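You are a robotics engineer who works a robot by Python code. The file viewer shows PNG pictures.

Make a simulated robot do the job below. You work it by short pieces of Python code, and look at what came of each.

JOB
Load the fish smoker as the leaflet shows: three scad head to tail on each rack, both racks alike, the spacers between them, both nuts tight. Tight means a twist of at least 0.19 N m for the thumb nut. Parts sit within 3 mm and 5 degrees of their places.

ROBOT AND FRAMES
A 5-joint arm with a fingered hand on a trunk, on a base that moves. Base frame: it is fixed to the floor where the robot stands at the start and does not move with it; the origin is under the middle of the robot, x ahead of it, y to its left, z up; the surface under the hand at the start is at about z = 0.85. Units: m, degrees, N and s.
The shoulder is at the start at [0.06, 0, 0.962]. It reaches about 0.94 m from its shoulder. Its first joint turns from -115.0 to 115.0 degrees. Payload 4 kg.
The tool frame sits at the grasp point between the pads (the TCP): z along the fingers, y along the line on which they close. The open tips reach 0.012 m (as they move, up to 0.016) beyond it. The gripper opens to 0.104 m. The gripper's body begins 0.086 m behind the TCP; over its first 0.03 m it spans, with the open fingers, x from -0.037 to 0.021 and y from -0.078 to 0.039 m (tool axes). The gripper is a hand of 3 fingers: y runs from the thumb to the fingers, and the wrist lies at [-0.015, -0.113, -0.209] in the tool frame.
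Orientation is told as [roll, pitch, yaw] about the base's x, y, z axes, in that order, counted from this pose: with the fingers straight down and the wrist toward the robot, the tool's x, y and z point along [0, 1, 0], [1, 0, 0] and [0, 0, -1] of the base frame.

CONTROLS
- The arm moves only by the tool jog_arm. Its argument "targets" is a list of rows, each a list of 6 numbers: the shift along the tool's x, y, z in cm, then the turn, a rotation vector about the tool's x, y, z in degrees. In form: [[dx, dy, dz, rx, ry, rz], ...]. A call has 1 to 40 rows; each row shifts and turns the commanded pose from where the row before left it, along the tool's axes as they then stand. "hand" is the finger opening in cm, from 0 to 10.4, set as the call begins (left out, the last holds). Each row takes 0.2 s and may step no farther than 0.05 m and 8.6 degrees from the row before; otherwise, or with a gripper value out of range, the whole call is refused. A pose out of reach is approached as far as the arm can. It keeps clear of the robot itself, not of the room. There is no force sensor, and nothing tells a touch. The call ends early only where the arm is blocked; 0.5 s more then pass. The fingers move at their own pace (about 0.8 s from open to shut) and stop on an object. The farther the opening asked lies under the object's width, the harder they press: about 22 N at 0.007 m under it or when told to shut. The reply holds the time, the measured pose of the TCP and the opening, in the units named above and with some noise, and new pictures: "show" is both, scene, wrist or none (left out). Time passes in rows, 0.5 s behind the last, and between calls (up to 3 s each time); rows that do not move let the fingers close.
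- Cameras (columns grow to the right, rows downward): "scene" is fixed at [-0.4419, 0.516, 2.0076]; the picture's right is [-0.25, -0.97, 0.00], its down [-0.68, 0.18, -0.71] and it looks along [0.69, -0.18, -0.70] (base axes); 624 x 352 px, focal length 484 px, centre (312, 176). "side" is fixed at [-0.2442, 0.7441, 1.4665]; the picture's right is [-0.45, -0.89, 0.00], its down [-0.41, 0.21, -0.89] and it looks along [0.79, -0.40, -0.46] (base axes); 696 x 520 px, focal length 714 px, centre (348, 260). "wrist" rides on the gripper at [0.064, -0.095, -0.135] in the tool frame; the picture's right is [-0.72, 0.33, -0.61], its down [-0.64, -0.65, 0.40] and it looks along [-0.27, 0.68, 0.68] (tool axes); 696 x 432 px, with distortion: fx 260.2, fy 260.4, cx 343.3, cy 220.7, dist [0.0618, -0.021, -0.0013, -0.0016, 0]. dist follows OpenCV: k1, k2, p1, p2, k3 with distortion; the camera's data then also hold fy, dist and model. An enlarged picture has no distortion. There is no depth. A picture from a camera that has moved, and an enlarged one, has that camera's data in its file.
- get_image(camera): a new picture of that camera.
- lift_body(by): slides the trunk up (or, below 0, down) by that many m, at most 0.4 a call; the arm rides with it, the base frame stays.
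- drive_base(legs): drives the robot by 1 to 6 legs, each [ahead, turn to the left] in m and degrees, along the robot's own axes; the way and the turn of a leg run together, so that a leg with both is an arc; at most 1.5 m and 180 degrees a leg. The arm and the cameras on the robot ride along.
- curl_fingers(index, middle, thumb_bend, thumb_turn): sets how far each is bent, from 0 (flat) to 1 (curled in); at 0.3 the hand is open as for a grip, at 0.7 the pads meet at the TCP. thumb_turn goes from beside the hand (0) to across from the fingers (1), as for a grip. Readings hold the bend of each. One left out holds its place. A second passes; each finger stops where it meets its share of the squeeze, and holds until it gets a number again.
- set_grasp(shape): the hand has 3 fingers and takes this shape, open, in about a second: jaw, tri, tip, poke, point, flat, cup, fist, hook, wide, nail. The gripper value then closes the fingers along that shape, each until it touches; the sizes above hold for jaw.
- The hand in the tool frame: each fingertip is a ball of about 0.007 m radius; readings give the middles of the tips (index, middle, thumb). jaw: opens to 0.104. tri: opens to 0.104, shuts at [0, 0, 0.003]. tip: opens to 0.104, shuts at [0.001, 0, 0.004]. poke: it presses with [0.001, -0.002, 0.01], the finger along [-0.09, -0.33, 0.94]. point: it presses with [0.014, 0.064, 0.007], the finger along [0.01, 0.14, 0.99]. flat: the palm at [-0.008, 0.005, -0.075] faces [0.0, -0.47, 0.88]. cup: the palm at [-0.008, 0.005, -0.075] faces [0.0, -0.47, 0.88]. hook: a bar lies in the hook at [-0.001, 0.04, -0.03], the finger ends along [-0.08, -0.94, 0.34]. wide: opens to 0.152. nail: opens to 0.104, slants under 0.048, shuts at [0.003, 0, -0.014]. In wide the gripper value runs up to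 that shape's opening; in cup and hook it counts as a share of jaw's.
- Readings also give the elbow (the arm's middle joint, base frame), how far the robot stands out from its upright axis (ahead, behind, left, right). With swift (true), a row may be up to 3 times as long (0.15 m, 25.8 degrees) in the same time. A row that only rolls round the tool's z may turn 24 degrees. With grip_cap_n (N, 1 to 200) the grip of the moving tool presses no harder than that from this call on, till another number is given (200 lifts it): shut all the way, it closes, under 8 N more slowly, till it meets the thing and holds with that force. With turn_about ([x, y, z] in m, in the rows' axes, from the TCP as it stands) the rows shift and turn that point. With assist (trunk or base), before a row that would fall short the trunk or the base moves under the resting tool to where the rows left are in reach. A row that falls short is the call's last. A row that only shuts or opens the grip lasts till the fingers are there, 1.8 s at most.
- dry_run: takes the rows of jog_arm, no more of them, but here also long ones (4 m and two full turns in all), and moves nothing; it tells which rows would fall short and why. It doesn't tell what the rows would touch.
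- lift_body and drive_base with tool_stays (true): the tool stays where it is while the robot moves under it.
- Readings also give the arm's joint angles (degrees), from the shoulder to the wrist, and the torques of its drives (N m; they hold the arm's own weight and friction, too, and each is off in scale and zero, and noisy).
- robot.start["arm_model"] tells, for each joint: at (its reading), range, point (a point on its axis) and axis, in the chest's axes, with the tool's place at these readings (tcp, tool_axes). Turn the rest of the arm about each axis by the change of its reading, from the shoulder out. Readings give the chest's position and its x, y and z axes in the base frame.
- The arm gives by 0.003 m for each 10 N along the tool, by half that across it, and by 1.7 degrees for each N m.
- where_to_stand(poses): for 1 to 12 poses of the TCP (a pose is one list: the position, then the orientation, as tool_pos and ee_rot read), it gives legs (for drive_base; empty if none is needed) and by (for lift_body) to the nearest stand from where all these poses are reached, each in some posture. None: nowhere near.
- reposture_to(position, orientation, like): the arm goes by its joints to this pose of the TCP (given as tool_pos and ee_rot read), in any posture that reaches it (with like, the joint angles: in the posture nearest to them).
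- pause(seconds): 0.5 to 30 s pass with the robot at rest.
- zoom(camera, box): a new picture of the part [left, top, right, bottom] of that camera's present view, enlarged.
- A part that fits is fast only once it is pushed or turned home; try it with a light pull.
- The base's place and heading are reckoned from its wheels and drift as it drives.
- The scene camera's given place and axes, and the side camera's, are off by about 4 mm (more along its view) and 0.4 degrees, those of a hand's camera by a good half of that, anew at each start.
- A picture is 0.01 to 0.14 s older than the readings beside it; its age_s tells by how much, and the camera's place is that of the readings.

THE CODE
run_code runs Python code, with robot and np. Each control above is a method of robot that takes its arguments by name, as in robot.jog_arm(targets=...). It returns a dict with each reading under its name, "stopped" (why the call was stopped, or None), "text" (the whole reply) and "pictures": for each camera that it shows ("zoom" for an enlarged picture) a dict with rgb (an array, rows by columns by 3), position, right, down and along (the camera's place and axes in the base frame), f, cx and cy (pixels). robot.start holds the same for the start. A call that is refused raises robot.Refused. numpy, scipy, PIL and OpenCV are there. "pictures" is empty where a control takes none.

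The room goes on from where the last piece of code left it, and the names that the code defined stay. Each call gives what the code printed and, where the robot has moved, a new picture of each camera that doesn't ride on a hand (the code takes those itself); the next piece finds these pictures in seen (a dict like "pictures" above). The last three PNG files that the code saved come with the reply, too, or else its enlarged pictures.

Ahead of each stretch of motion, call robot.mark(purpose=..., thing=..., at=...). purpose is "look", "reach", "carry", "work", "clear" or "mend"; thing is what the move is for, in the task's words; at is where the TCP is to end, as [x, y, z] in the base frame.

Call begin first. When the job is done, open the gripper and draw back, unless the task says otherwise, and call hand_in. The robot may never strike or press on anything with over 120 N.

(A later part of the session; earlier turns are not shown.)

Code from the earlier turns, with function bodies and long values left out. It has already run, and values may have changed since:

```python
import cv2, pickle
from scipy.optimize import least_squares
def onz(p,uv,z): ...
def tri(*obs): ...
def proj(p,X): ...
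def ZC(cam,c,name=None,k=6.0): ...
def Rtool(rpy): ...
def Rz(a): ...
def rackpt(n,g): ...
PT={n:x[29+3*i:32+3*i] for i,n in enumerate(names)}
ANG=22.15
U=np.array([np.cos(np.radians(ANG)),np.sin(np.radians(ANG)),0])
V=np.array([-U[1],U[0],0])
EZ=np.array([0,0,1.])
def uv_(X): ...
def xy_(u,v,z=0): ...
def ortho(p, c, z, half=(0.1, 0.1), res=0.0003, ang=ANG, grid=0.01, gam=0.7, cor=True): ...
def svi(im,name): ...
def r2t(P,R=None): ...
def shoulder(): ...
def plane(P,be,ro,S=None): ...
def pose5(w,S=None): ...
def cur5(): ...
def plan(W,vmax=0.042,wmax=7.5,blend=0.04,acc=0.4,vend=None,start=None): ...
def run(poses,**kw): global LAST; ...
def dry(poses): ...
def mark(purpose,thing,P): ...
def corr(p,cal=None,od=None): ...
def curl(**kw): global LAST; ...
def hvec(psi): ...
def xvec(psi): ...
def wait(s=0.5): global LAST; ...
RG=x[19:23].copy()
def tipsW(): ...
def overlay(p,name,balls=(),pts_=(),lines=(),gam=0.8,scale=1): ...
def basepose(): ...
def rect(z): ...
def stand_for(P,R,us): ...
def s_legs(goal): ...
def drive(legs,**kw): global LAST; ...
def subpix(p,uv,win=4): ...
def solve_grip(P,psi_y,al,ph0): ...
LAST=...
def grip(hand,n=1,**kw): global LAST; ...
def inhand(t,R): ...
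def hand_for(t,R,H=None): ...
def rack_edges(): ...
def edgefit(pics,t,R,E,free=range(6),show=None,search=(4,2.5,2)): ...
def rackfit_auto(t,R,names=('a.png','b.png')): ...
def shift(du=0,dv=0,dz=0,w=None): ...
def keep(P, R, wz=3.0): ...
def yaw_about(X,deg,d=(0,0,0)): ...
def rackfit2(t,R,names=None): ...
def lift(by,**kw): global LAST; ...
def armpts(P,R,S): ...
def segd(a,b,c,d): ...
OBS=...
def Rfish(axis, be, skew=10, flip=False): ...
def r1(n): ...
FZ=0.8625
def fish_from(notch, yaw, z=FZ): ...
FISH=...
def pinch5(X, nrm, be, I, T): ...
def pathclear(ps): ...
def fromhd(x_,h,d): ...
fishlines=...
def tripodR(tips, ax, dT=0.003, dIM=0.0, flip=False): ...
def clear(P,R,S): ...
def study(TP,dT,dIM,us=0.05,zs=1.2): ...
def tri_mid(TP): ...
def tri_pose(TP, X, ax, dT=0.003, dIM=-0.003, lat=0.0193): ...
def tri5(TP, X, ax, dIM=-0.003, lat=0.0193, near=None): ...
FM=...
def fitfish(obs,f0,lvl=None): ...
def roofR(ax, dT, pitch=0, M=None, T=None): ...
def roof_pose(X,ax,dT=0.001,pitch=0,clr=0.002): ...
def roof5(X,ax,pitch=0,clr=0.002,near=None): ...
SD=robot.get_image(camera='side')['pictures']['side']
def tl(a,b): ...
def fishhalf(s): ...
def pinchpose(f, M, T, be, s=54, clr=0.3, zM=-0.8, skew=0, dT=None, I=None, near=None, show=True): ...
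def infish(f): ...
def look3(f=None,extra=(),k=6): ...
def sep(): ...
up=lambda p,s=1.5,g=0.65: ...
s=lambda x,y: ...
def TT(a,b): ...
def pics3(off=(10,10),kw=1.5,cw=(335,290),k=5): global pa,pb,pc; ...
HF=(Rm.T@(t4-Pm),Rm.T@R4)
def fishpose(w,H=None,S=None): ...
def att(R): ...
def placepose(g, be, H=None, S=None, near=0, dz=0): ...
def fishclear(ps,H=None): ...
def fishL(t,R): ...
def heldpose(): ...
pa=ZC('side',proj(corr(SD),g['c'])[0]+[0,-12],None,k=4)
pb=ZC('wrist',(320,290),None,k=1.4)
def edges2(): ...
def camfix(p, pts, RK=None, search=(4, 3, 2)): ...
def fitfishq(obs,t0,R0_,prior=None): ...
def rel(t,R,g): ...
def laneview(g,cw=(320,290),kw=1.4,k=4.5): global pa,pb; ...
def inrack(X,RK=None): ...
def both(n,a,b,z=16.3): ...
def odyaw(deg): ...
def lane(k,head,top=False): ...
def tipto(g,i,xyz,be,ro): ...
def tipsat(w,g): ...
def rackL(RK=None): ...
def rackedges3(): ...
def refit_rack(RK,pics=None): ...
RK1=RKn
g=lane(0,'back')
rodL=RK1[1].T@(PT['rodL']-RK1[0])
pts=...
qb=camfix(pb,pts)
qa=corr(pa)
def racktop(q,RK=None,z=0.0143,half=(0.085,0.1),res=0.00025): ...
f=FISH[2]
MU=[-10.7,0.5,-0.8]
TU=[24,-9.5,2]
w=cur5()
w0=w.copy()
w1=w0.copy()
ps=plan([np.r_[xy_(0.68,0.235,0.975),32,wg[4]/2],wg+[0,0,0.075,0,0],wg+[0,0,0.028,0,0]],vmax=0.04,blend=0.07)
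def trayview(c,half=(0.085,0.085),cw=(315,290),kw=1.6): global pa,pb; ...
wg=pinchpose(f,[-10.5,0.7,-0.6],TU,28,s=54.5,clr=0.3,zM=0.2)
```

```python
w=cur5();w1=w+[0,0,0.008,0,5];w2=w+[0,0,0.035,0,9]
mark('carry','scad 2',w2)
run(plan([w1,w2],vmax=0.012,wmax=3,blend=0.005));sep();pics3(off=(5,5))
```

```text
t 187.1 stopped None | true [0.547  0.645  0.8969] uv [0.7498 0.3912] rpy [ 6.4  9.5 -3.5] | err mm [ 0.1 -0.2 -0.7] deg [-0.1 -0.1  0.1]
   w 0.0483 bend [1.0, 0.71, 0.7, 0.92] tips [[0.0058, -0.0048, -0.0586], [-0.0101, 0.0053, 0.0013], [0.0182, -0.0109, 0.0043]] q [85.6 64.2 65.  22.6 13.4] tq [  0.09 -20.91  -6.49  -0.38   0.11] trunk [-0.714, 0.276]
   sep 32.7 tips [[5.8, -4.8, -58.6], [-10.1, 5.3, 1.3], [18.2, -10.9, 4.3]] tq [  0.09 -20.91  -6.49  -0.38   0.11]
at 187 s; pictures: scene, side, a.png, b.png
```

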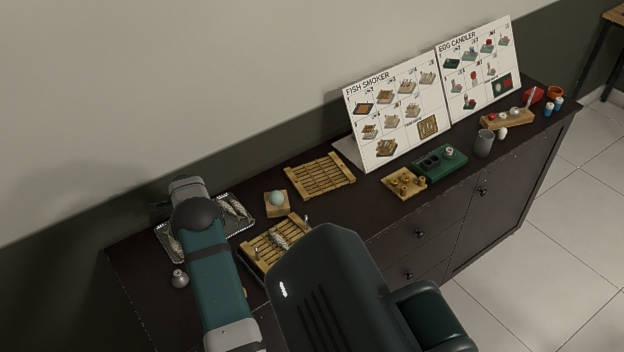

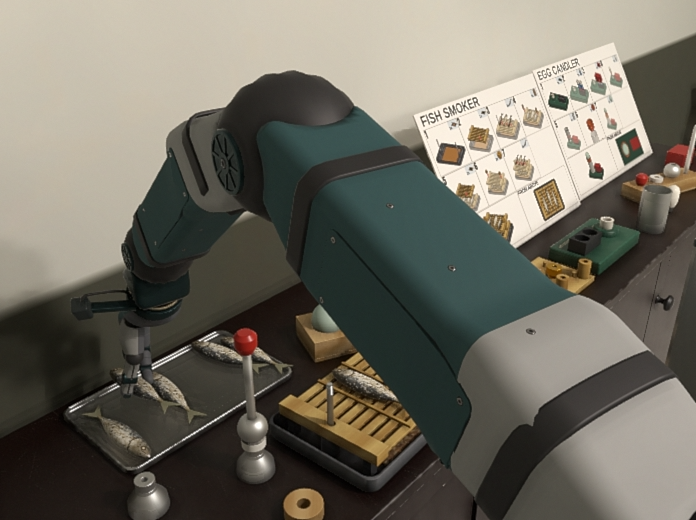

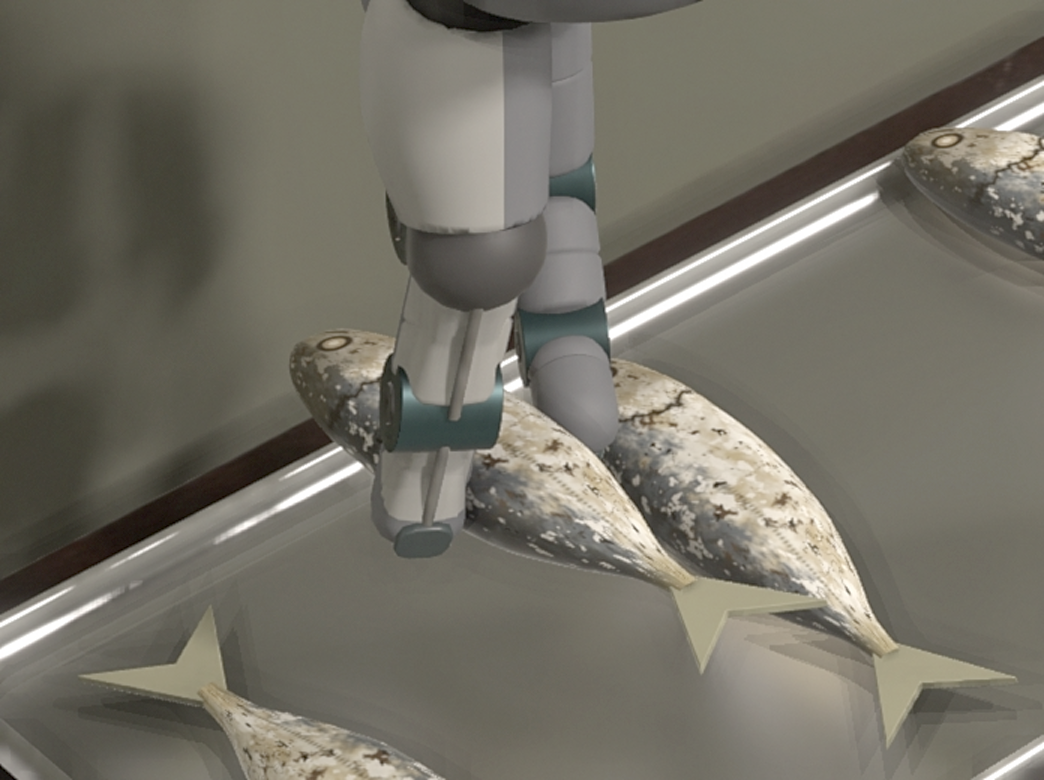

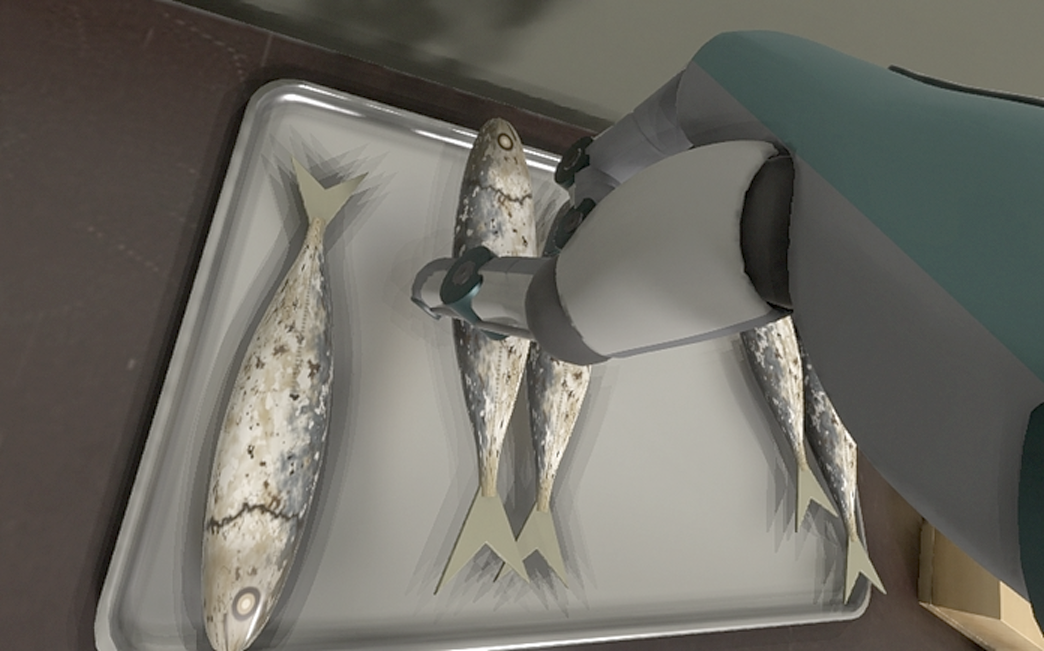

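```python
FM['eye']=(0.0543,0.0012,0.0058)
def fit_inhand(obs,ax):
    global HF
    t,R=fitfishq(obs,tipsW()[1:].mean(0)-0.01*hvec(ax),Rz(ax))
    Pm,Rm=r2t(np.array(LAST['tool_pos']),Rtool(LAST['ee_rot']));HF=(Rm.T@(t-Pm),Rm.T@R)
    print('fish uv',uv_(t).round(4),'att',(att(R)-[ANG,0,0]).round(1),'tips',((tipsW()-t)@R*1000).round(1).tolist())
qa,qb=corr(pa),corr(pb)
fit_inhand([('eye',qa,s(334,343)),('eye',qb,s(505,141)),('notch',qa,s(727,614)),('notch',qb,s(487,543)),('tl',qa,s(702,672)),('tl',qb,s(434,595)),('tr',qa,s(826,601)),('tr',qb,s(531,584))],ANG+3)
PS=0.011
for k in (1,-1):
    g=lane(k,'front')
    for be in (-18,-24,-30,-36):
        for near in (-160,160):
            w=placepose(g,be,near=near);t,R=fishpose(w);P,Rh=pose5(w)
            if abs(w[4])<190: print(k,be,'roll',w[4].round(1),'att',att(Rz(g['ax']).T@R).round(1),'M,T',tipsat(w,g)[1:].tolist(),clear(P,Rh,shoulder()),'q1',(basepose()[2]-plane(w[:3],w[3],w[4])).round(1))
```

```text
res [-1.  -0.1  0.8  1.9  1.4  0.2 -0.2  1.5 -0.6  0.2  1.7 -1.2 -1.3 -0.3 -0.7 -0.1]
fish uv [0.7421 0.3952 0.8921] att [1.  0.9 1.8] tips [[10.7, -5.1, 64.1], [7.5, -15.1, 2.2], [5.9, 17.6, 4.0]]
1 -18 roll -187.9 att [-0.4 13.5 -1.5] M,T [[8.1, -15.0, 3.3], [7.0, 17.7, 4.6]] (0.027, 'palm', 'rodL', 'D', 0.567, 'q6', 67) q1 103.7
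1 -18 roll 172.1 att [-0.4 13.5 -1.5] M,T [[8.1, -15.0, 3.3], [7.0, 17.7, 4.6]] (0.027, 'palm', 'rodL', 'D', 0.567, 'q6', 67) q1 103.7
1 -24 roll -188.2 att [-0.8  8.6 -5.1] M,T [[7.8, -14.8, 4.0], [6.6, 17.9, 3.1]] (0.025, 'palm', 'rodL', 'D', 0.593, 'q6', 76) q1 103.7
1 -24 roll 171.8 att [-0.8  8.6 -5.1] M,T [[7.8, -14.8, 4.0], [6.6, 17.9, 3.1]] (0.025, 'palm', 'rodL', 'D', 0.593, 'q6', 76) q1 103.7
1 -30 roll -188.9 att [-0.6  3.9 -8.8] M,T [[7.6, -14.6, 4.7], [6.2, 18.0, 1.6]] (0.025, 'palm', 'rodL', 'D', 0.618, 'q6', 86) q1 103.8
1 -30 roll 171.1 att [-0.6  3.9 -8.8] M,T [[7.6, -14.6, 4.7], [6.2, 18.0, 1.6]] (0.025, 'palm', 'rodL', 'D', 0.618, 'q6', 86) q1 103.8
1 -36 roll 169.9 att [  0.2  -0.7 -12.8] M,T [[7.4, -14.3, 5.4], [5.9, 18.0, -0.1]] (0.026, 'palm', 'rodL', 'D', 0.642, 'q6', 96) q1 103.9
-1 -18 roll 163.2 att [-1.  15.2 -3.7] M,T [[8.2, -14.9, 4.0], [7.2, 17.9, 4.1]] (0.0, 'thumb', 'rodR', 'D', 0.631, 'q6', 77) q1 112.2
-1 -24 roll 162.7 att [-1.5 10.9 -8. ] M,T [[7.9, -14.6, 4.9], [6.8, 18.1, 2.4]] (-0.006, 'thumb', 'rodR', 'D', 0.656, 'q6', 88) q1 112.3
-1 -30 roll 161.9 att [ -1.5   6.7 -12.4] M,T [[7.7, -14.2, 5.7], [6.4, 18.1, 0.7]] (-0.012, 'thumb', 'rodR', 'D', 0.681, 'q6', 101) q1 112.3
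-1 -36 roll 160.6 att [ -0.9   2.8 -17.1] M,T [[7.6, -13.7, 6.7], [6.1, 18.0, -1.1]] unreachable q1 112.4
at 187 s; pictures: none, as the robot has not moved
```

```python
PS=0.007;g=lane(1,'front');wp=placepose(g,-31,near=165);print(wp,att(Rz(g['ax']).T@fishpose(wp)[1]))
wp[4]=min(wp[4],170.3)
w=cur5()
W=[np.r_[xy_(0.725,0.31,0.97),27,32],np.r_[xy_(0.585,0.215,0.995),8,90],np.r_[xy_(0.51,0.24,0.985),-26,163],wp+[0,0,0.055,0,0],wp+[0,0,0.03,0,0]]
ps=plan(W,vmax=0.03,wmax=7,blend=0.05);pathclear(ps);fishclear(ps);print([round(float(np.degrees(np.arccos((R@HF[1])[2,2])))) for P,R in ps])
ok=dry(ps)
```

```text
[  0.3685   0.4247   0.9002 -31.     170.9214] [-0.514   3.0807 -9.4766]
clearance (0.048, 'palm', 'rodL', 'D', 0.618, 'q6', 89) max D 0.624 q6 29 91
fish clearance (np.float64(0.021245301876444956), 'rodL', np.float64(0.9199)) lowest 0.8872
[3, 4, 6, 9, 11, 13, 16, 18, 20, 22, 24, 25, 27, 28, 29, 29, 30, 30, 29, 28, 27, 25, 24, 21, 19, 16, 13, 11, 10, 10]
30 rows: every row is in reach
at 187 s; pictures: scene, side
```

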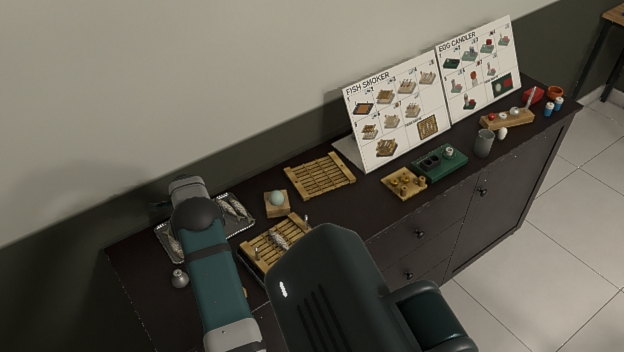

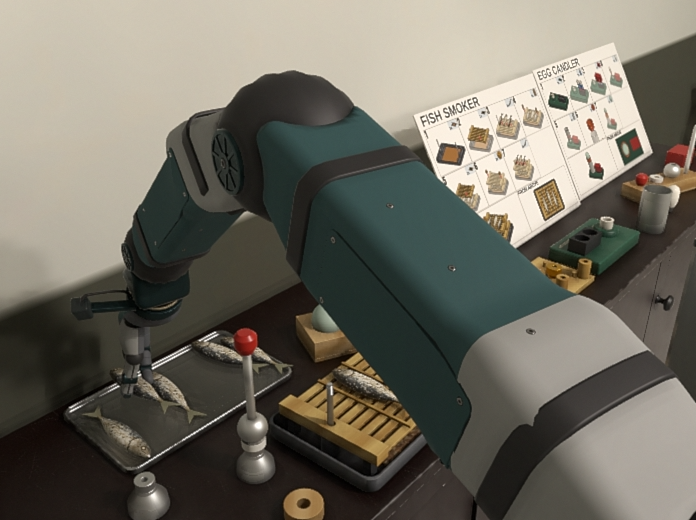

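```python
mark('carry','scad 2',wp);run(ps);sep()
def laneview(g,cw=(320,280),kw=1.4,k=4.2,held=False,RK=None):
    global pa,pb
    pa=ZC('side',proj(corr(SD),g['c'])[0]+[0,-8],None,k=k);pb=ZC('wrist',cw,None,k=kw)
    L=rackL(RK)+(fishL(*heldpose()) if held else fishlines(g))
    overlay(pa,'a.png',lines=L,scale=1.5,balls=tipsW()[1:]);overlay(pb,'b.png',lines=L,scale=1.5,gam=0.7)
laneview(g,held=True);rel(*heldpose(),g)
```

```text
t 193.5 stopped None | true [0.3686 0.425  0.9286] uv [0.5017 0.2547] rpy [ -4.9   6.5 177.1] | err mm [ 0.2  0.4 -1.6] deg [-0.1 -0.2  0.1]
   w 0.0477 bend [1.0, 0.71, 0.7, 0.92] tips [[0.0058, -0.0048, -0.0586], [-0.01, 0.0071, 0.0007], [0.0182, -0.0109, 0.0043]] q [103.7  60.3  67.3  83.3 170.3] tq [  0.33 -20.45  -4.97   0.62   0.08] trunk [-0.714, 0.276]
   sep 33.6 tips [[5.8, -4.8, -58.6], [-10.0, 7.1, 0.7], [18.2, -10.9, 4.3]] tq [  0.33 -20.45  -4.97   0.62   0.08]
centre (along, left, up) mm [-0.4 -0.3 28.8] yaw, nose-down, left-up [ 0.1  3.4 -9.6]
at 194 s; pictures: scene, side, a.png, b.png
```

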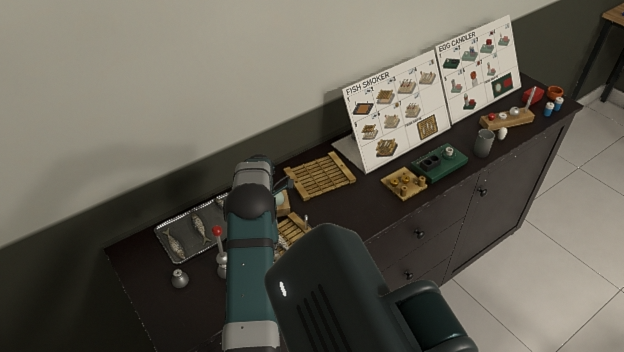

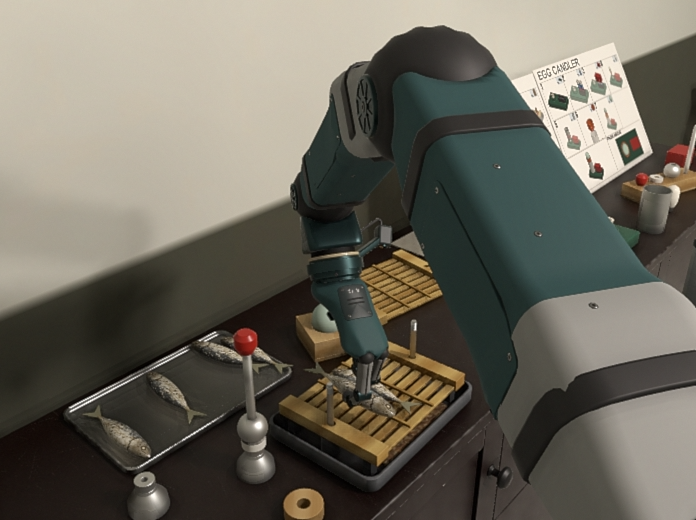

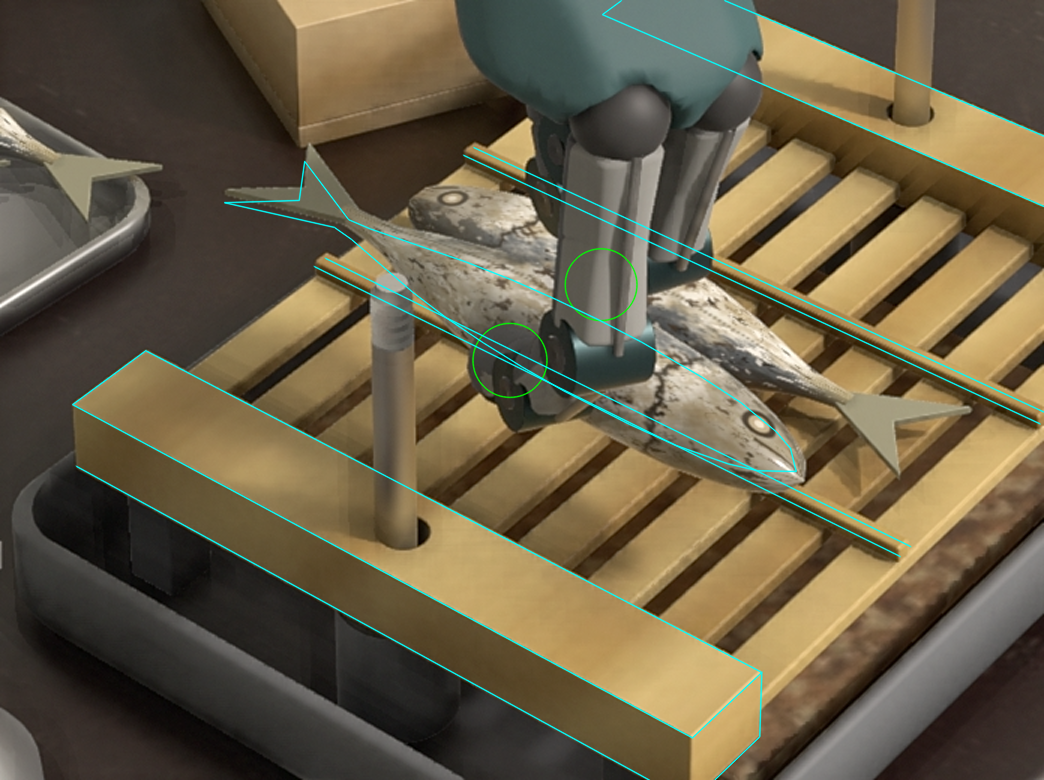

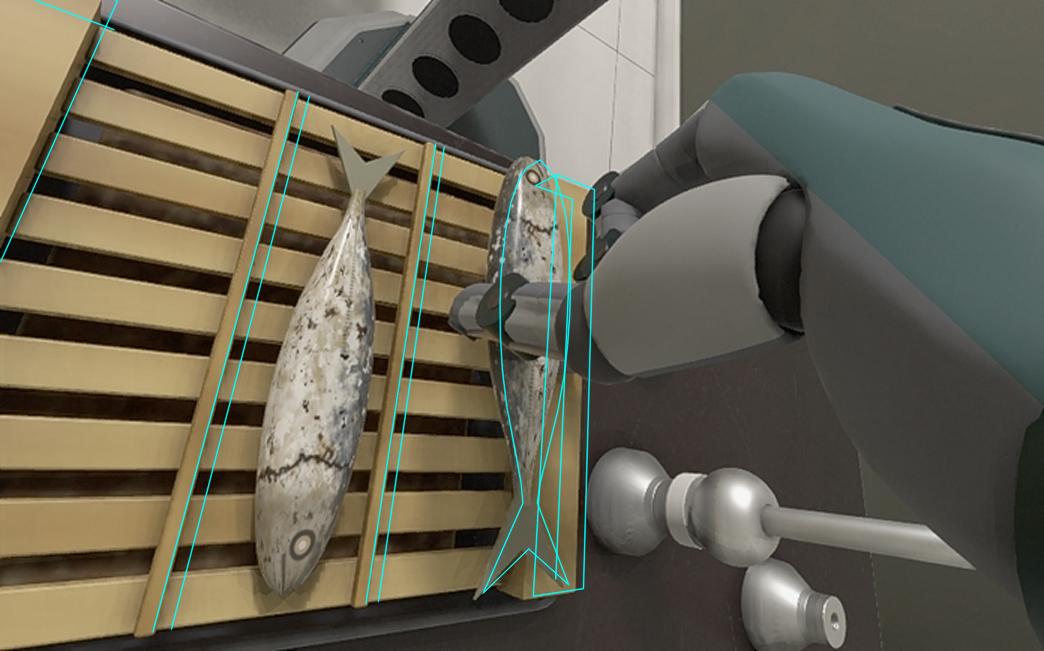

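```python
def camfix2(p,RK=None,E=None,search=(12,8,5,3,2)):
    RK=RK or RK1;t,R=edgefit([p],RK[0],RK[1],E or rackedges3(),search=search)
    print('apparent rack shift uvz',(uv_(t-RK[0])*1000).round(1))
    Q=RK[1]@R.T;q=dict(corr(p));q['position']=RK[0]+Q@(q['position']-t)
    for k in ('right','down','along'): q[k]=Q@q[k]
    return q
pts=[(np.array([0.0735,0.0268,0.008]),s(366,603)),(np.array([0.0735,-0.0232,0.008]),s(153,632)),(np.array([-0.0735,-0.0268,0.008]),s(285,90)),(np.array([-0.0735,0.0232,0.008]),s(425,142)),(rackpt('Rnl',RG),s(101,-1)),(rackpt('Lfl',RG),s(575,587)),(rackpt('Lfr',RG),s(522,594))]
qb=camfix(pb,pts[:4]+pts[5:]);qa=corr(pa)
obs=[('eye',qa,s(759,424)),('eye',qb,s(534,177)),('notch',qa,s(299,191)),('notch',qb,s(519,552)),('tl',qa,s(309,144)),('tl',qb,s(475,599)),('tr',qa,s(225,191)),('tr',qb,s(561,586)),('nose',qa,s(800,474))]
t2,R2=fitfishq(obs,*heldpose());rel(t2,R2,g)
for i in range(0,8,2):
    X,e=tri(obs[i][1:],obs[i+1][1:]);print(obs[i][0],((X-t2)@R2*1000).round(1),np.round(e,1))
both('f4 eye',(452,199),(302,544),20);both('f4 notch',(895,422),(367,162),14.3);both('f4 tl',(899,478),(404,150),14.3);both('f4 tr',(970,409),(333,125),14.3)
print(((tipsW()-t2)@R2*1000).round(1))
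```

```text
apparent rack shift uvz [ 0.4 -3.4 -1.3] rot [-0.01 -0.15  0.26] res [-0.2 -0.3  0.8 -0.2 -0.4 -0.4 -0.3 -0.5 -0.7  0.4  0.6  1.1 -0.  -0.3 -0.7]
res [-0.6 -2.2 -2.4  0.1  1.2 -2.   0.6 -1.5 -1.7  0.2  0.  -1.9  0.5  1.2 -0.8 -0.5 -2.4  0.9]
centre (along, left, up) mm [-0.4  0.4 29.5] yaw, nose-down, left-up [ 0.1  5.3 -5.7]
eye [54.9  0.   6. ] [0.3 0.3]
notch [-56.4  -0.1  -0.8] [0.2 0.2]
tl [-65.1  12.8   0.1] [0.5 0.5]
tr [-65.1 -12.6   0.4] [0. 0.]
f4 eye tri [55.9  2.6 19.2] [0.2 0.2] side [55.1  3.4 20. ] wrist [55.9  2.5 20. ]
f4 notch tri [-54.8   1.5  14.7] [0.3 0.3] side [-54.7   0.8  14.3] wrist [-54.7   1.8  14.3]
f4 tl tri [-64.2  13.8  13.6] [0.1 0.1] side [-64.7  14.4  14.3] wrist [-63.7  13.6  14.3]
f4 tr tri [-64.  -11.4  14.3] [0.3 0.3] side [-64.2 -11.6  14.3] wrist [-63.7 -11.2  14.3]
[[  8.7  -1.4  63.9]
 [  9.1 -16.3   3.2]
 [  6.   17.2   2.3]]
at 194 s; pictures: none, as the robot has not moved
```

```python
Pm=r2t(np.array(LAST['tool_pos']));w=cur5()
wl=w.copy();wl[:3]=Pm+(g['c']-t2)+0.003*hvec(g['ax'])-0.0012*xvec(g['ax'])+0.0025*EZ
run(plan([wl+[0,0,0.010,0,0],wl],vmax=0.012,vend=0.15));sep()
curl(thumb_bend=0.675,thumb_turn=0.865);sep();print(infish(g));laneview(g)
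```

```text
t 195.4 stopped None | true [0.3654 0.4247 0.9015] uv [0.4986 0.2556] rpy [ -5.    6.6 177.1] | err mm [ 0.6 -0.3 -0.1] deg [-0.  -0.3  0.1]
   w 0.0477 bend [1.0, 0.71, 0.7, 0.92] tips [[0.0058, -0.0048, -0.0586], [-0.01, 0.0071, 0.0007], [0.0179, -0.011, 0.0038]] q [103.8  62.7  67.7  80.5 170.1] tq [  0.52 -20.37  -4.87   0.49   0.04] trunk [-0.714, 0.276]
   sep 33.4 tips [[5.8, -4.8, -58.6], [-10.0, 7.1, 0.7], [17.9, -11.0, 3.8]] tq [  0.52 -20.37  -4.87   0.49   0.04]
bend [1.0, 0.71, 0.69, 0.88] w 0.0491 stopped None tips [[0.0058, -0.0048, -0.0586], [-0.01, 0.0071, 0.0007], [0.0239, -0.016, 0.0028]]
   x,h,d [[5.8, 31.4, -49.7], [-10.0, 5.2, 4.8], [23.9, -14.5, -7.4]]
   sep 41.1 tips [[5.8, -4.8, -58.6], [-10.0, 7.1, 0.7], [23.9, -16.0, 2.8]] tq [ -2.75 -18.86  -3.57   1.36  -0.19]
[[ 16.8   6.   65.7]
 [ 11.5 -15.    7.1]
 [  6.6  25.8   4.6]]
at 197 s; pictures: scene, side, a.png, b.png
```

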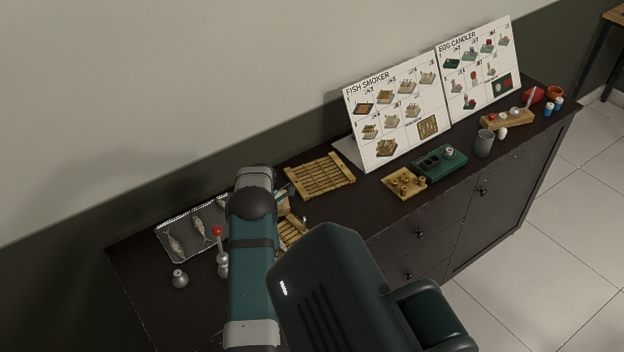

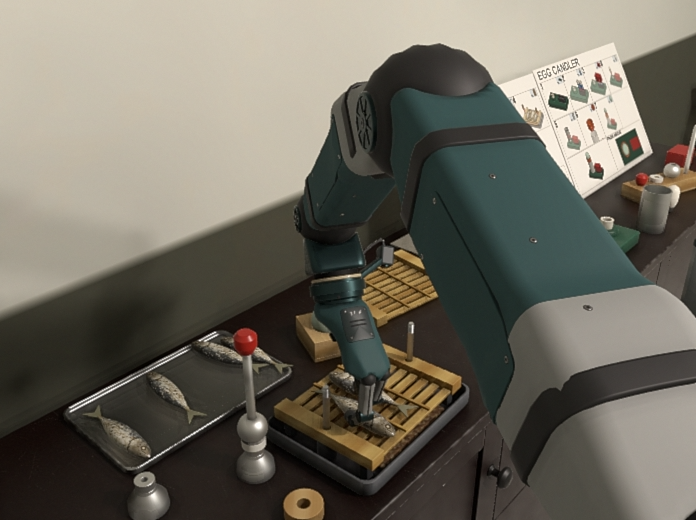

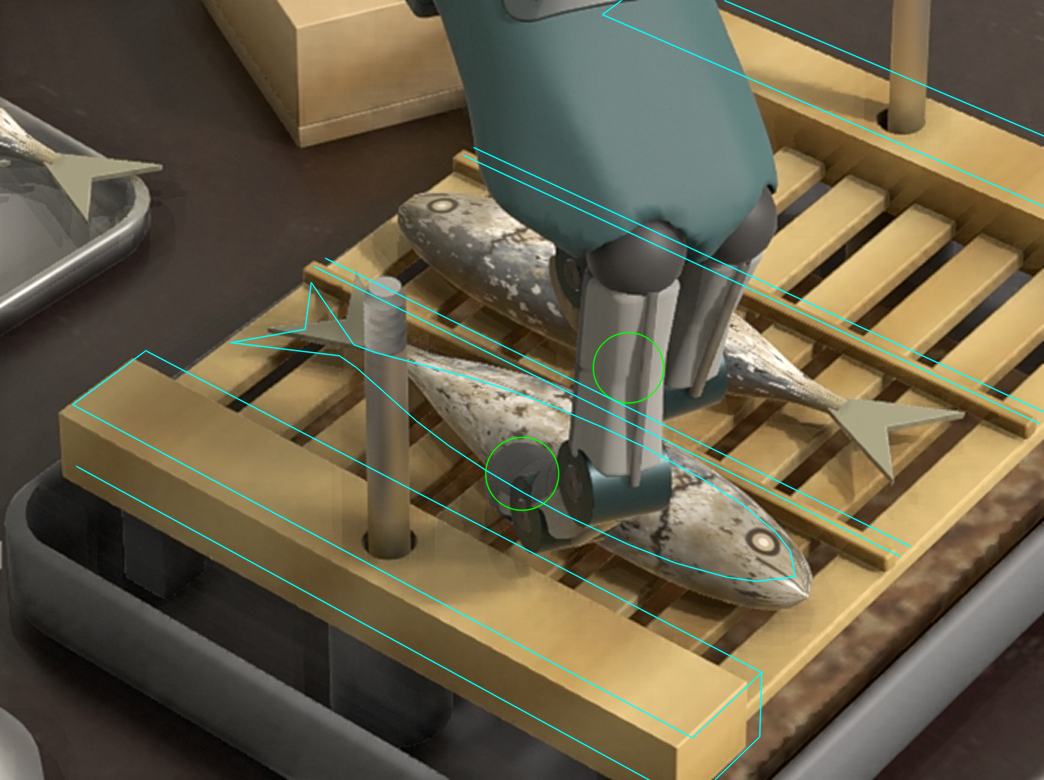

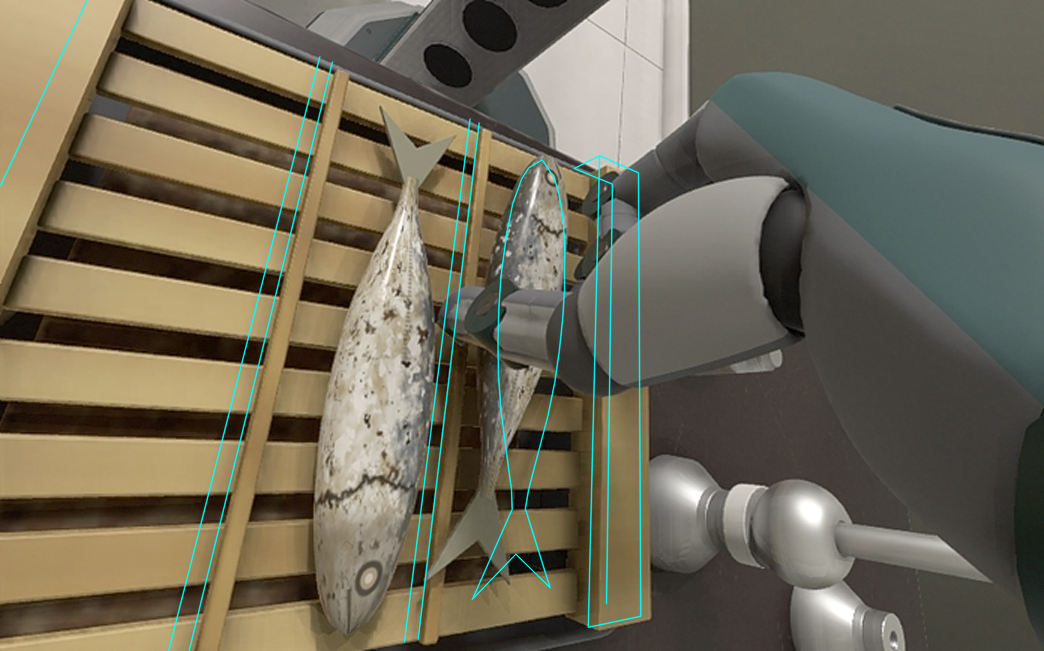

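```python
mark('mend','scad 2',cur5())
curl(thumb_bend=0.668,thumb_turn=0.795);sep();print(infish(g))
cs=proj(corr(SD),RK1[0])[0]
RKn=edgefit([ZC('side',cs+[-45,8]),ZC('side',cs+[50,-5]),ZC('side',cs+[0,25])],RK1[0],RK1[1],rack_edges(),free=[0,1,5],search=(25,16,8,5,3,2));print((RKn[0]-RK1[0])@RK1[1]*1000)
RK1=RKn;g=lane(1,'front');print(infish(g));laneview(g)
```

```text
bend [1.0, 0.71, 0.66, 0.85] w 0.0492 stopped None tips [[0.0058, -0.0048, -0.0586], [-0.0097, 0.0075, 0.0007], [0.0263, -0.0162, 0.0018]]
   x,h,d [[5.8, 31.4, -49.7], [-9.7, 5.6, 5.1], [26.3, -14.0, -8.3]]
   sep 43.1 tips [[5.8, -4.8, -58.6], [-9.7, 7.5, 0.7], [26.3, -16.2, 1.8]] tq [  0.6  -20.5   -4.86   0.64   0.11]
[[ 18.4   5.3  63.4]
 [ 13.8 -15.7   4.7]
 [  9.2  27.2   3.1]]
edges 97 median 0.02 t [0.3993 0.3762 0.8802] yaw,far-down,left-up [24.78 -0.03  0.01]
[-0.2394 -3.8596  0.0007]
[[ 18.3   1.5  63.4]
 [ 13.7 -19.5   4.7]
 [  9.   23.3   3.1]]
at 198 s; pictures: scene, side, a.png, b.png
```

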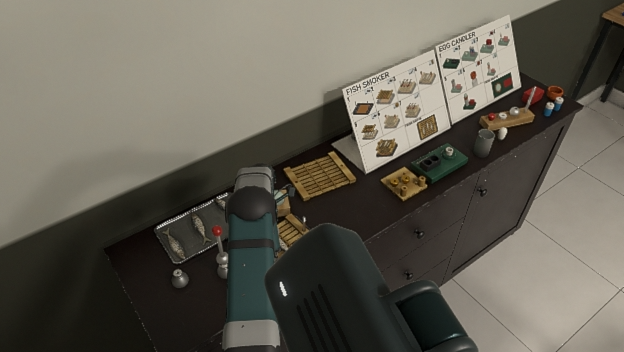

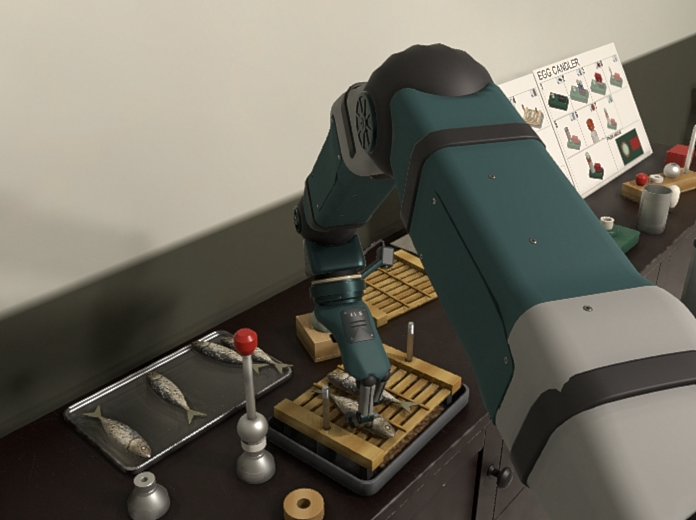

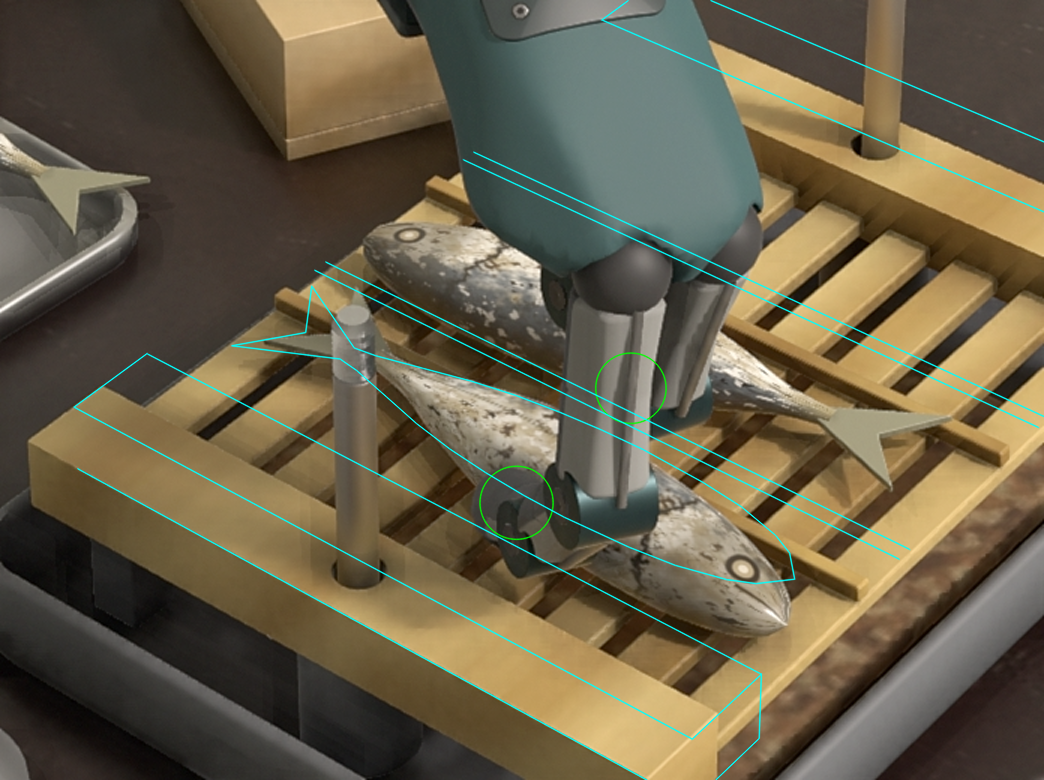

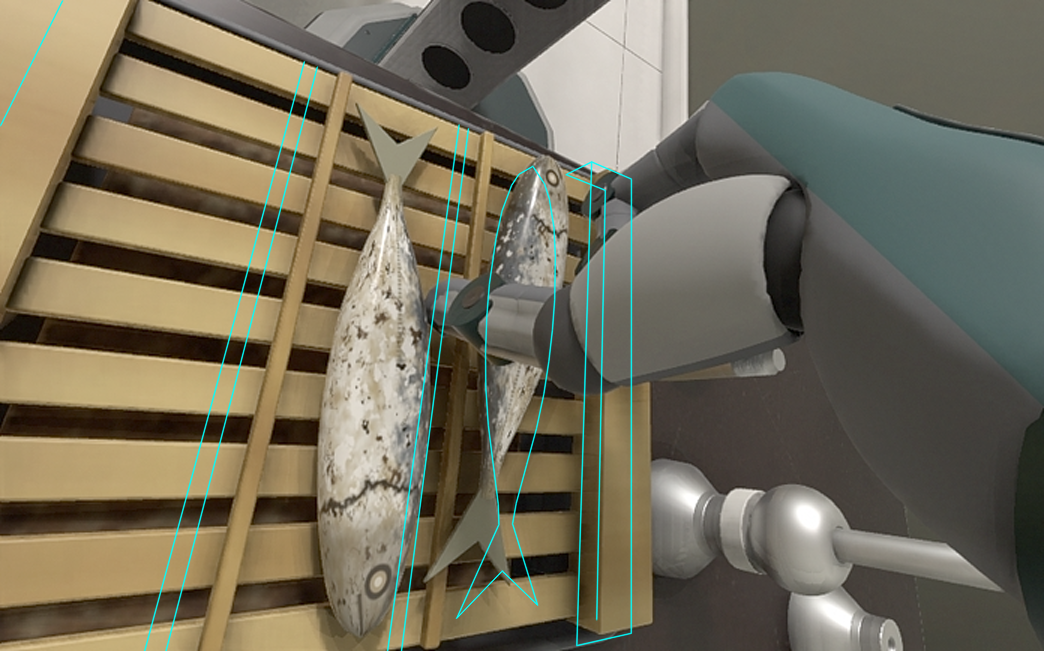

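```python
qa=corr(pa)
def rack_from_pts(obs,RK):
    def mk(v): return RK[0]+[v[0],v[1],0],Rz(v[2])@RK[1]
    s_=least_squares(lambda v:np.concatenate([proj(q,mk(v)[0]+mk(v)[1]@X)[0]-uv for X,q,uv in obs]),np.zeros(3),x_scale=[1e-3,1e-3,1]);print(s_.fun.round(1));return mk(s_.x)
RKn=rack_from_pts([(rackpt('Lfl',RG),qa,s(28,442)),(rackpt('Lfr',RG),qa,s(103,388)),(rackpt('Lnr',RG),qa,s(718,713)),(rackpt('Lh',RG),qa,s(358,574)),(rackpt('Rh',RG),qa,s(876,146))],RK1)
RK1=edgefit([ZC('side',cs+[-45,8]),ZC('side',cs+[50,-5]),ZC('side',cs+[0,25])],RKn[0],RKn[1],rack_edges(),free=[0,1,5],search=(4,3,2));print(uv_(RK1[0]))
print('rod top',uv_(onz(qa,s(355,315),0.955)),uv_(PT['rodL']))
pts=[(np.array([0.0735,0.0268,0.008]),s(437,648)),(np.array([-0.0735,-0.0268,0.008]),s(338,72)),(np.array([-0.0735,0.0232,0.008]),s(481,131)),(rackpt('Lfl',RG),s(652,624)),(rackpt('Lfr',RG),s(601,634)),(np.array([-0.0735,-0.0232,0.008]),s(351,77))]
qb=camfix(pb,pts)
both('f4 eye',(409,235),(378,581),20);both('f4 notch',(878,432),(398,144),14.3);both('f4 tl',(891,489),(437,127),14.3);both('f4 tr',(951,418),(357,103),14.3)
both('f2 eye',(743,568),(553,177),20);both('f2 tl',(357,287),(425,582),14.3);both('f2 tr',(263,341),(508,583),14.3);print(inrack(onz(qb,s(478,541),RK1[0][2]+0.0143)),inrack(onz(qa,s(786,622),RK1[0][2]+0.0143)))
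print([inrack(k) for k in tipsW()])
svi(np.hstack([racktop(qa,half=(0.085,0.085)),racktop(qb,half=(0.085,0.085))]),'a.png')
```

```text
[-0.4 -0.3 -0.7 -0.7  0.6  1.1  0.8 -0.9 -0.5  0.8]
edges 301 median 0.49 t [0.3937 0.3883 0.8802] yaw,far-down,left-up [24.79 -0.03  0.01]
[0.5111 0.2112 0.8802]
rod top [0.5076 0.2969 0.955 ] [0.5081 0.2899 0.9552]
apparent rack shift uvz [-0.9 -3.9 -0.1] rot [-0.12 -0.24  0.02] res [-0.3 -0.3 -0.1 -0.   1.1  0.4 -0.  -0.4  0.3  0.4 -0.7 -0.  -0.2 -0.4 -0. ]
f4 eye tri [55.4  3.7 19.5] [0.2 0.2] side [55.2  4.2 20. ] wrist [55.1  3.4 20. ]
f4 notch tri [-53.8  -7.9  15.2] [0.1 0.1] side [-53.4  -8.9  14.3] wrist [-54.2  -7.5  14.3]
f4 tl tri [-64.8   3.7  14.1] [0.1 0.1] side [-65.    3.9  14.3] wrist [-64.5   3.7  14.3]
f4 tr tri [-62.2 -21.3  14.3] [0.1 0.1] side [-62.3 -21.4  14.3] wrist [-62.1 -21.3  14.3]
f2 eye tri [-59.5  45.7  20.1] [0. 0.] side [-59.4  45.7  20. ] wrist [-59.6  45.8  20. ]
f2 tl tri [57.7 18.3 13.9] [0.1 0.1] side [57.3 18.7 14.3] wrist [57.6 18.1 14.3]
f2 tr tri [60.8 43.6 13.6] [0.5 0.5] side [60.9 44.2 14.3] wrist [60.2 42.8 14.3]
[49.8 32.2 14.3] [-70.7  47.5  14.3]
[array([-18.2,  35.2,  77.7]), array([-13.7,  56.2,  19. ]), array([-9.1, 13.4, 17.4])]
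at 198 s; pictures: a.png
```

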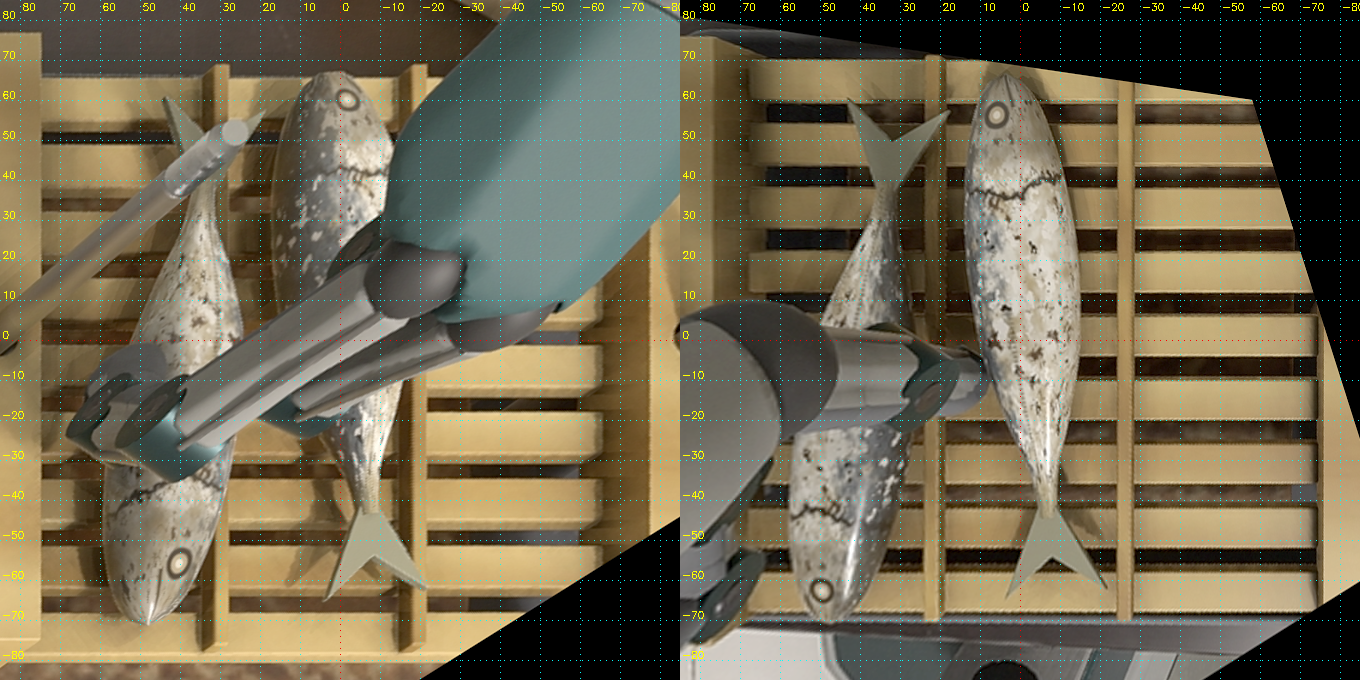

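```python
odyaw(0.15)
dS=RK1[0]-np.array([0.3979,0.3798,0.8802])-0.0012*xvec(24.8)
for k in ('rodL','rodR'):
    PT[k]=PT[k]+dS;OBS[k]=(OBS[k][0]+dS,OBS[k][1]+dS,OBS[k][2])
rodL=RK1[1].T@(PT['rodL']-RK1[0]);print(rodL)
G=lane(0,'back')   # rack frame at the fish mid-plane
w=cur5();print(tipsat(w,G).tolist(),infish(G).tolist())
ro=w[4]-10
w1=tipto(G,2,(-10.5,15.5,6.4),w[3],w[4]-3);w2=tipto(G,2,(-12.5,20.5,6.4),w[3],ro);w3=tipto(G,2,(-9.5,26.5,6.4),w[3],ro)
for k in (w1,w2,w3): print(tipsat(k,G).tolist())
ps=plan([w1,w2,w3],vmax=0.004,wmax=3,blend=0.002);pathclear(ps)
mark('mend','scad 2',w3)
if dry(ps): run(ps,grip_cap_n=200)
print(infish(G))
def rackview(pts_=None,cw=(320,280),kw=1.4):
    global pa,pb,qa
    pa=ZC('side',proj(corr(SD),RK1[0])[0]+[-8,-8],None,k=4.0);pb=ZC('wrist',cw,None,k=kw);qa=corr(pa)
    svi(up(pa),'a.png');svi(up(pb),'b.png')
def autofix(p,RK=None,shift=(0,0,0),search=(6,4,3,2)):
    RK=RK or RK1;t0=RK[0]+np.array(shift)
    t,R=edgefit([p],t0,RK[1],rackedges3(),free=[0,1,5],search=search)
    print('apparent rack shift uvz',(uv_(t-RK[0])*1000).round(1))
    Q=RK[1]@R.T;q=dict(corr(p));q['position']=RK[0]+Q@(q['position']-t)
    for k in ('right','down','along'): q[k]=Q@q[k]
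    return q
def topviews(RK=None,shift=(0,0,0),cw=(320,280),kw=1.4,half=(0.085,0.085),fix=True):
    global pa,pb,qa,qb
    RK=RK or RK1
    pa=ZC('side',proj(corr(SD),RK[0])[0]+[-5,-8],None,k=4.0);pb=ZC('wrist',cw,None,k=kw);qa=corr(pa);qb=autofix(pb,RK,shift) if fix else corr(pb)
    ims=[]
    for q in (qa,qb):
        im=racktop(q,RK,half=half)
        for k in (-1,0,1): im[:,int(round((half[1]-0.05*k)/0.00025))]=(255,0,0)
        ims.append(im)
    svi(np.hstack(ims),'a.png');overlay_q(qb,'b.png',rackL(RK))
def overlay_q(q,name,lines,scale=1.5,gam=0.7):
    im=np.ascontiguousarray((255*(cv2.resize(q['rgb'],None,fx=scale,fy=scale,interpolation=cv2.INTER_CUBIC)/255.)**gam).astype(np.uint8))
    f_=lambda X:tuple(np.round((proj(q,X)[0]*scale+(scale-1)/2)*16).astype(int).tolist())
    for L in lines:
        for a,b in zip(L,L[1:]): cv2.line(im,f_(a),f_(b),(0,255,255),1,cv2.LINE_AA,4)
    svi(im,name)
topviews(shift=-0.0025*V)
```

```text
[0.0005 0.087  0.075 ]
[[-16.6, 37.7, 65.1], [-12.2, 58.7, 6.4], [-7.5, 15.9, 4.8]] [[-17.6, 36.4, 63.4], [-13.0, 57.4, 4.7], [-8.3, 14.5, 3.1]]
[[-21.3, 35.7, 67.0], [-16.8, 58.1, 8.8], [-10.5, 15.5, 6.4]]
[[-27.3, 36.3, 67.5], [-23.0, 62.1, 10.7], [-12.5, 20.5, 6.4]]
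[[-24.5, 42.2, 67.5], [-20.5, 68.0, 10.7], [-9.5, 26.5, 6.4]]
clearance (0.032, 'palm', 'rodL', 'D', 0.618, 'q6', 87) max D 0.618 q6 85 87
7 rows: every row is in reach
t 200.0 stopped None | true [0.3542 0.4324 0.9045] uv [0.4911 0.2669] rpy [  -9.9    7.5 -175.3] | err mm [-0.7 -0.  -0.6] deg [-0.2 -0.1 -0.2]
   w 0.0489 bend [1.0, 0.71, 0.67, 0.85] tips [[0.0058, -0.0048, -0.0586], [-0.0097, 0.0075, 0.0007], [0.0263, -0.0155, 0.0018]] q [104.   60.2  72.1  78.6 160.7] tq [  0.26 -20.07  -4.66   0.66   0.13] trunk [-0.714, 0.276]
[[-25.3  42.7  66.9]
 [-21.1  68.3  10. ]
 [-10.9  27.    5.8]]
edges 141 median 0.67 t [0.3912 0.3847 0.8802] yaw,far-down,left-up [24.94 -0.03  0.01]
apparent rack shift uvz [-3.7 -2.4  0. ]
at 200 s; pictures: scene, side, a.png, b.png
```

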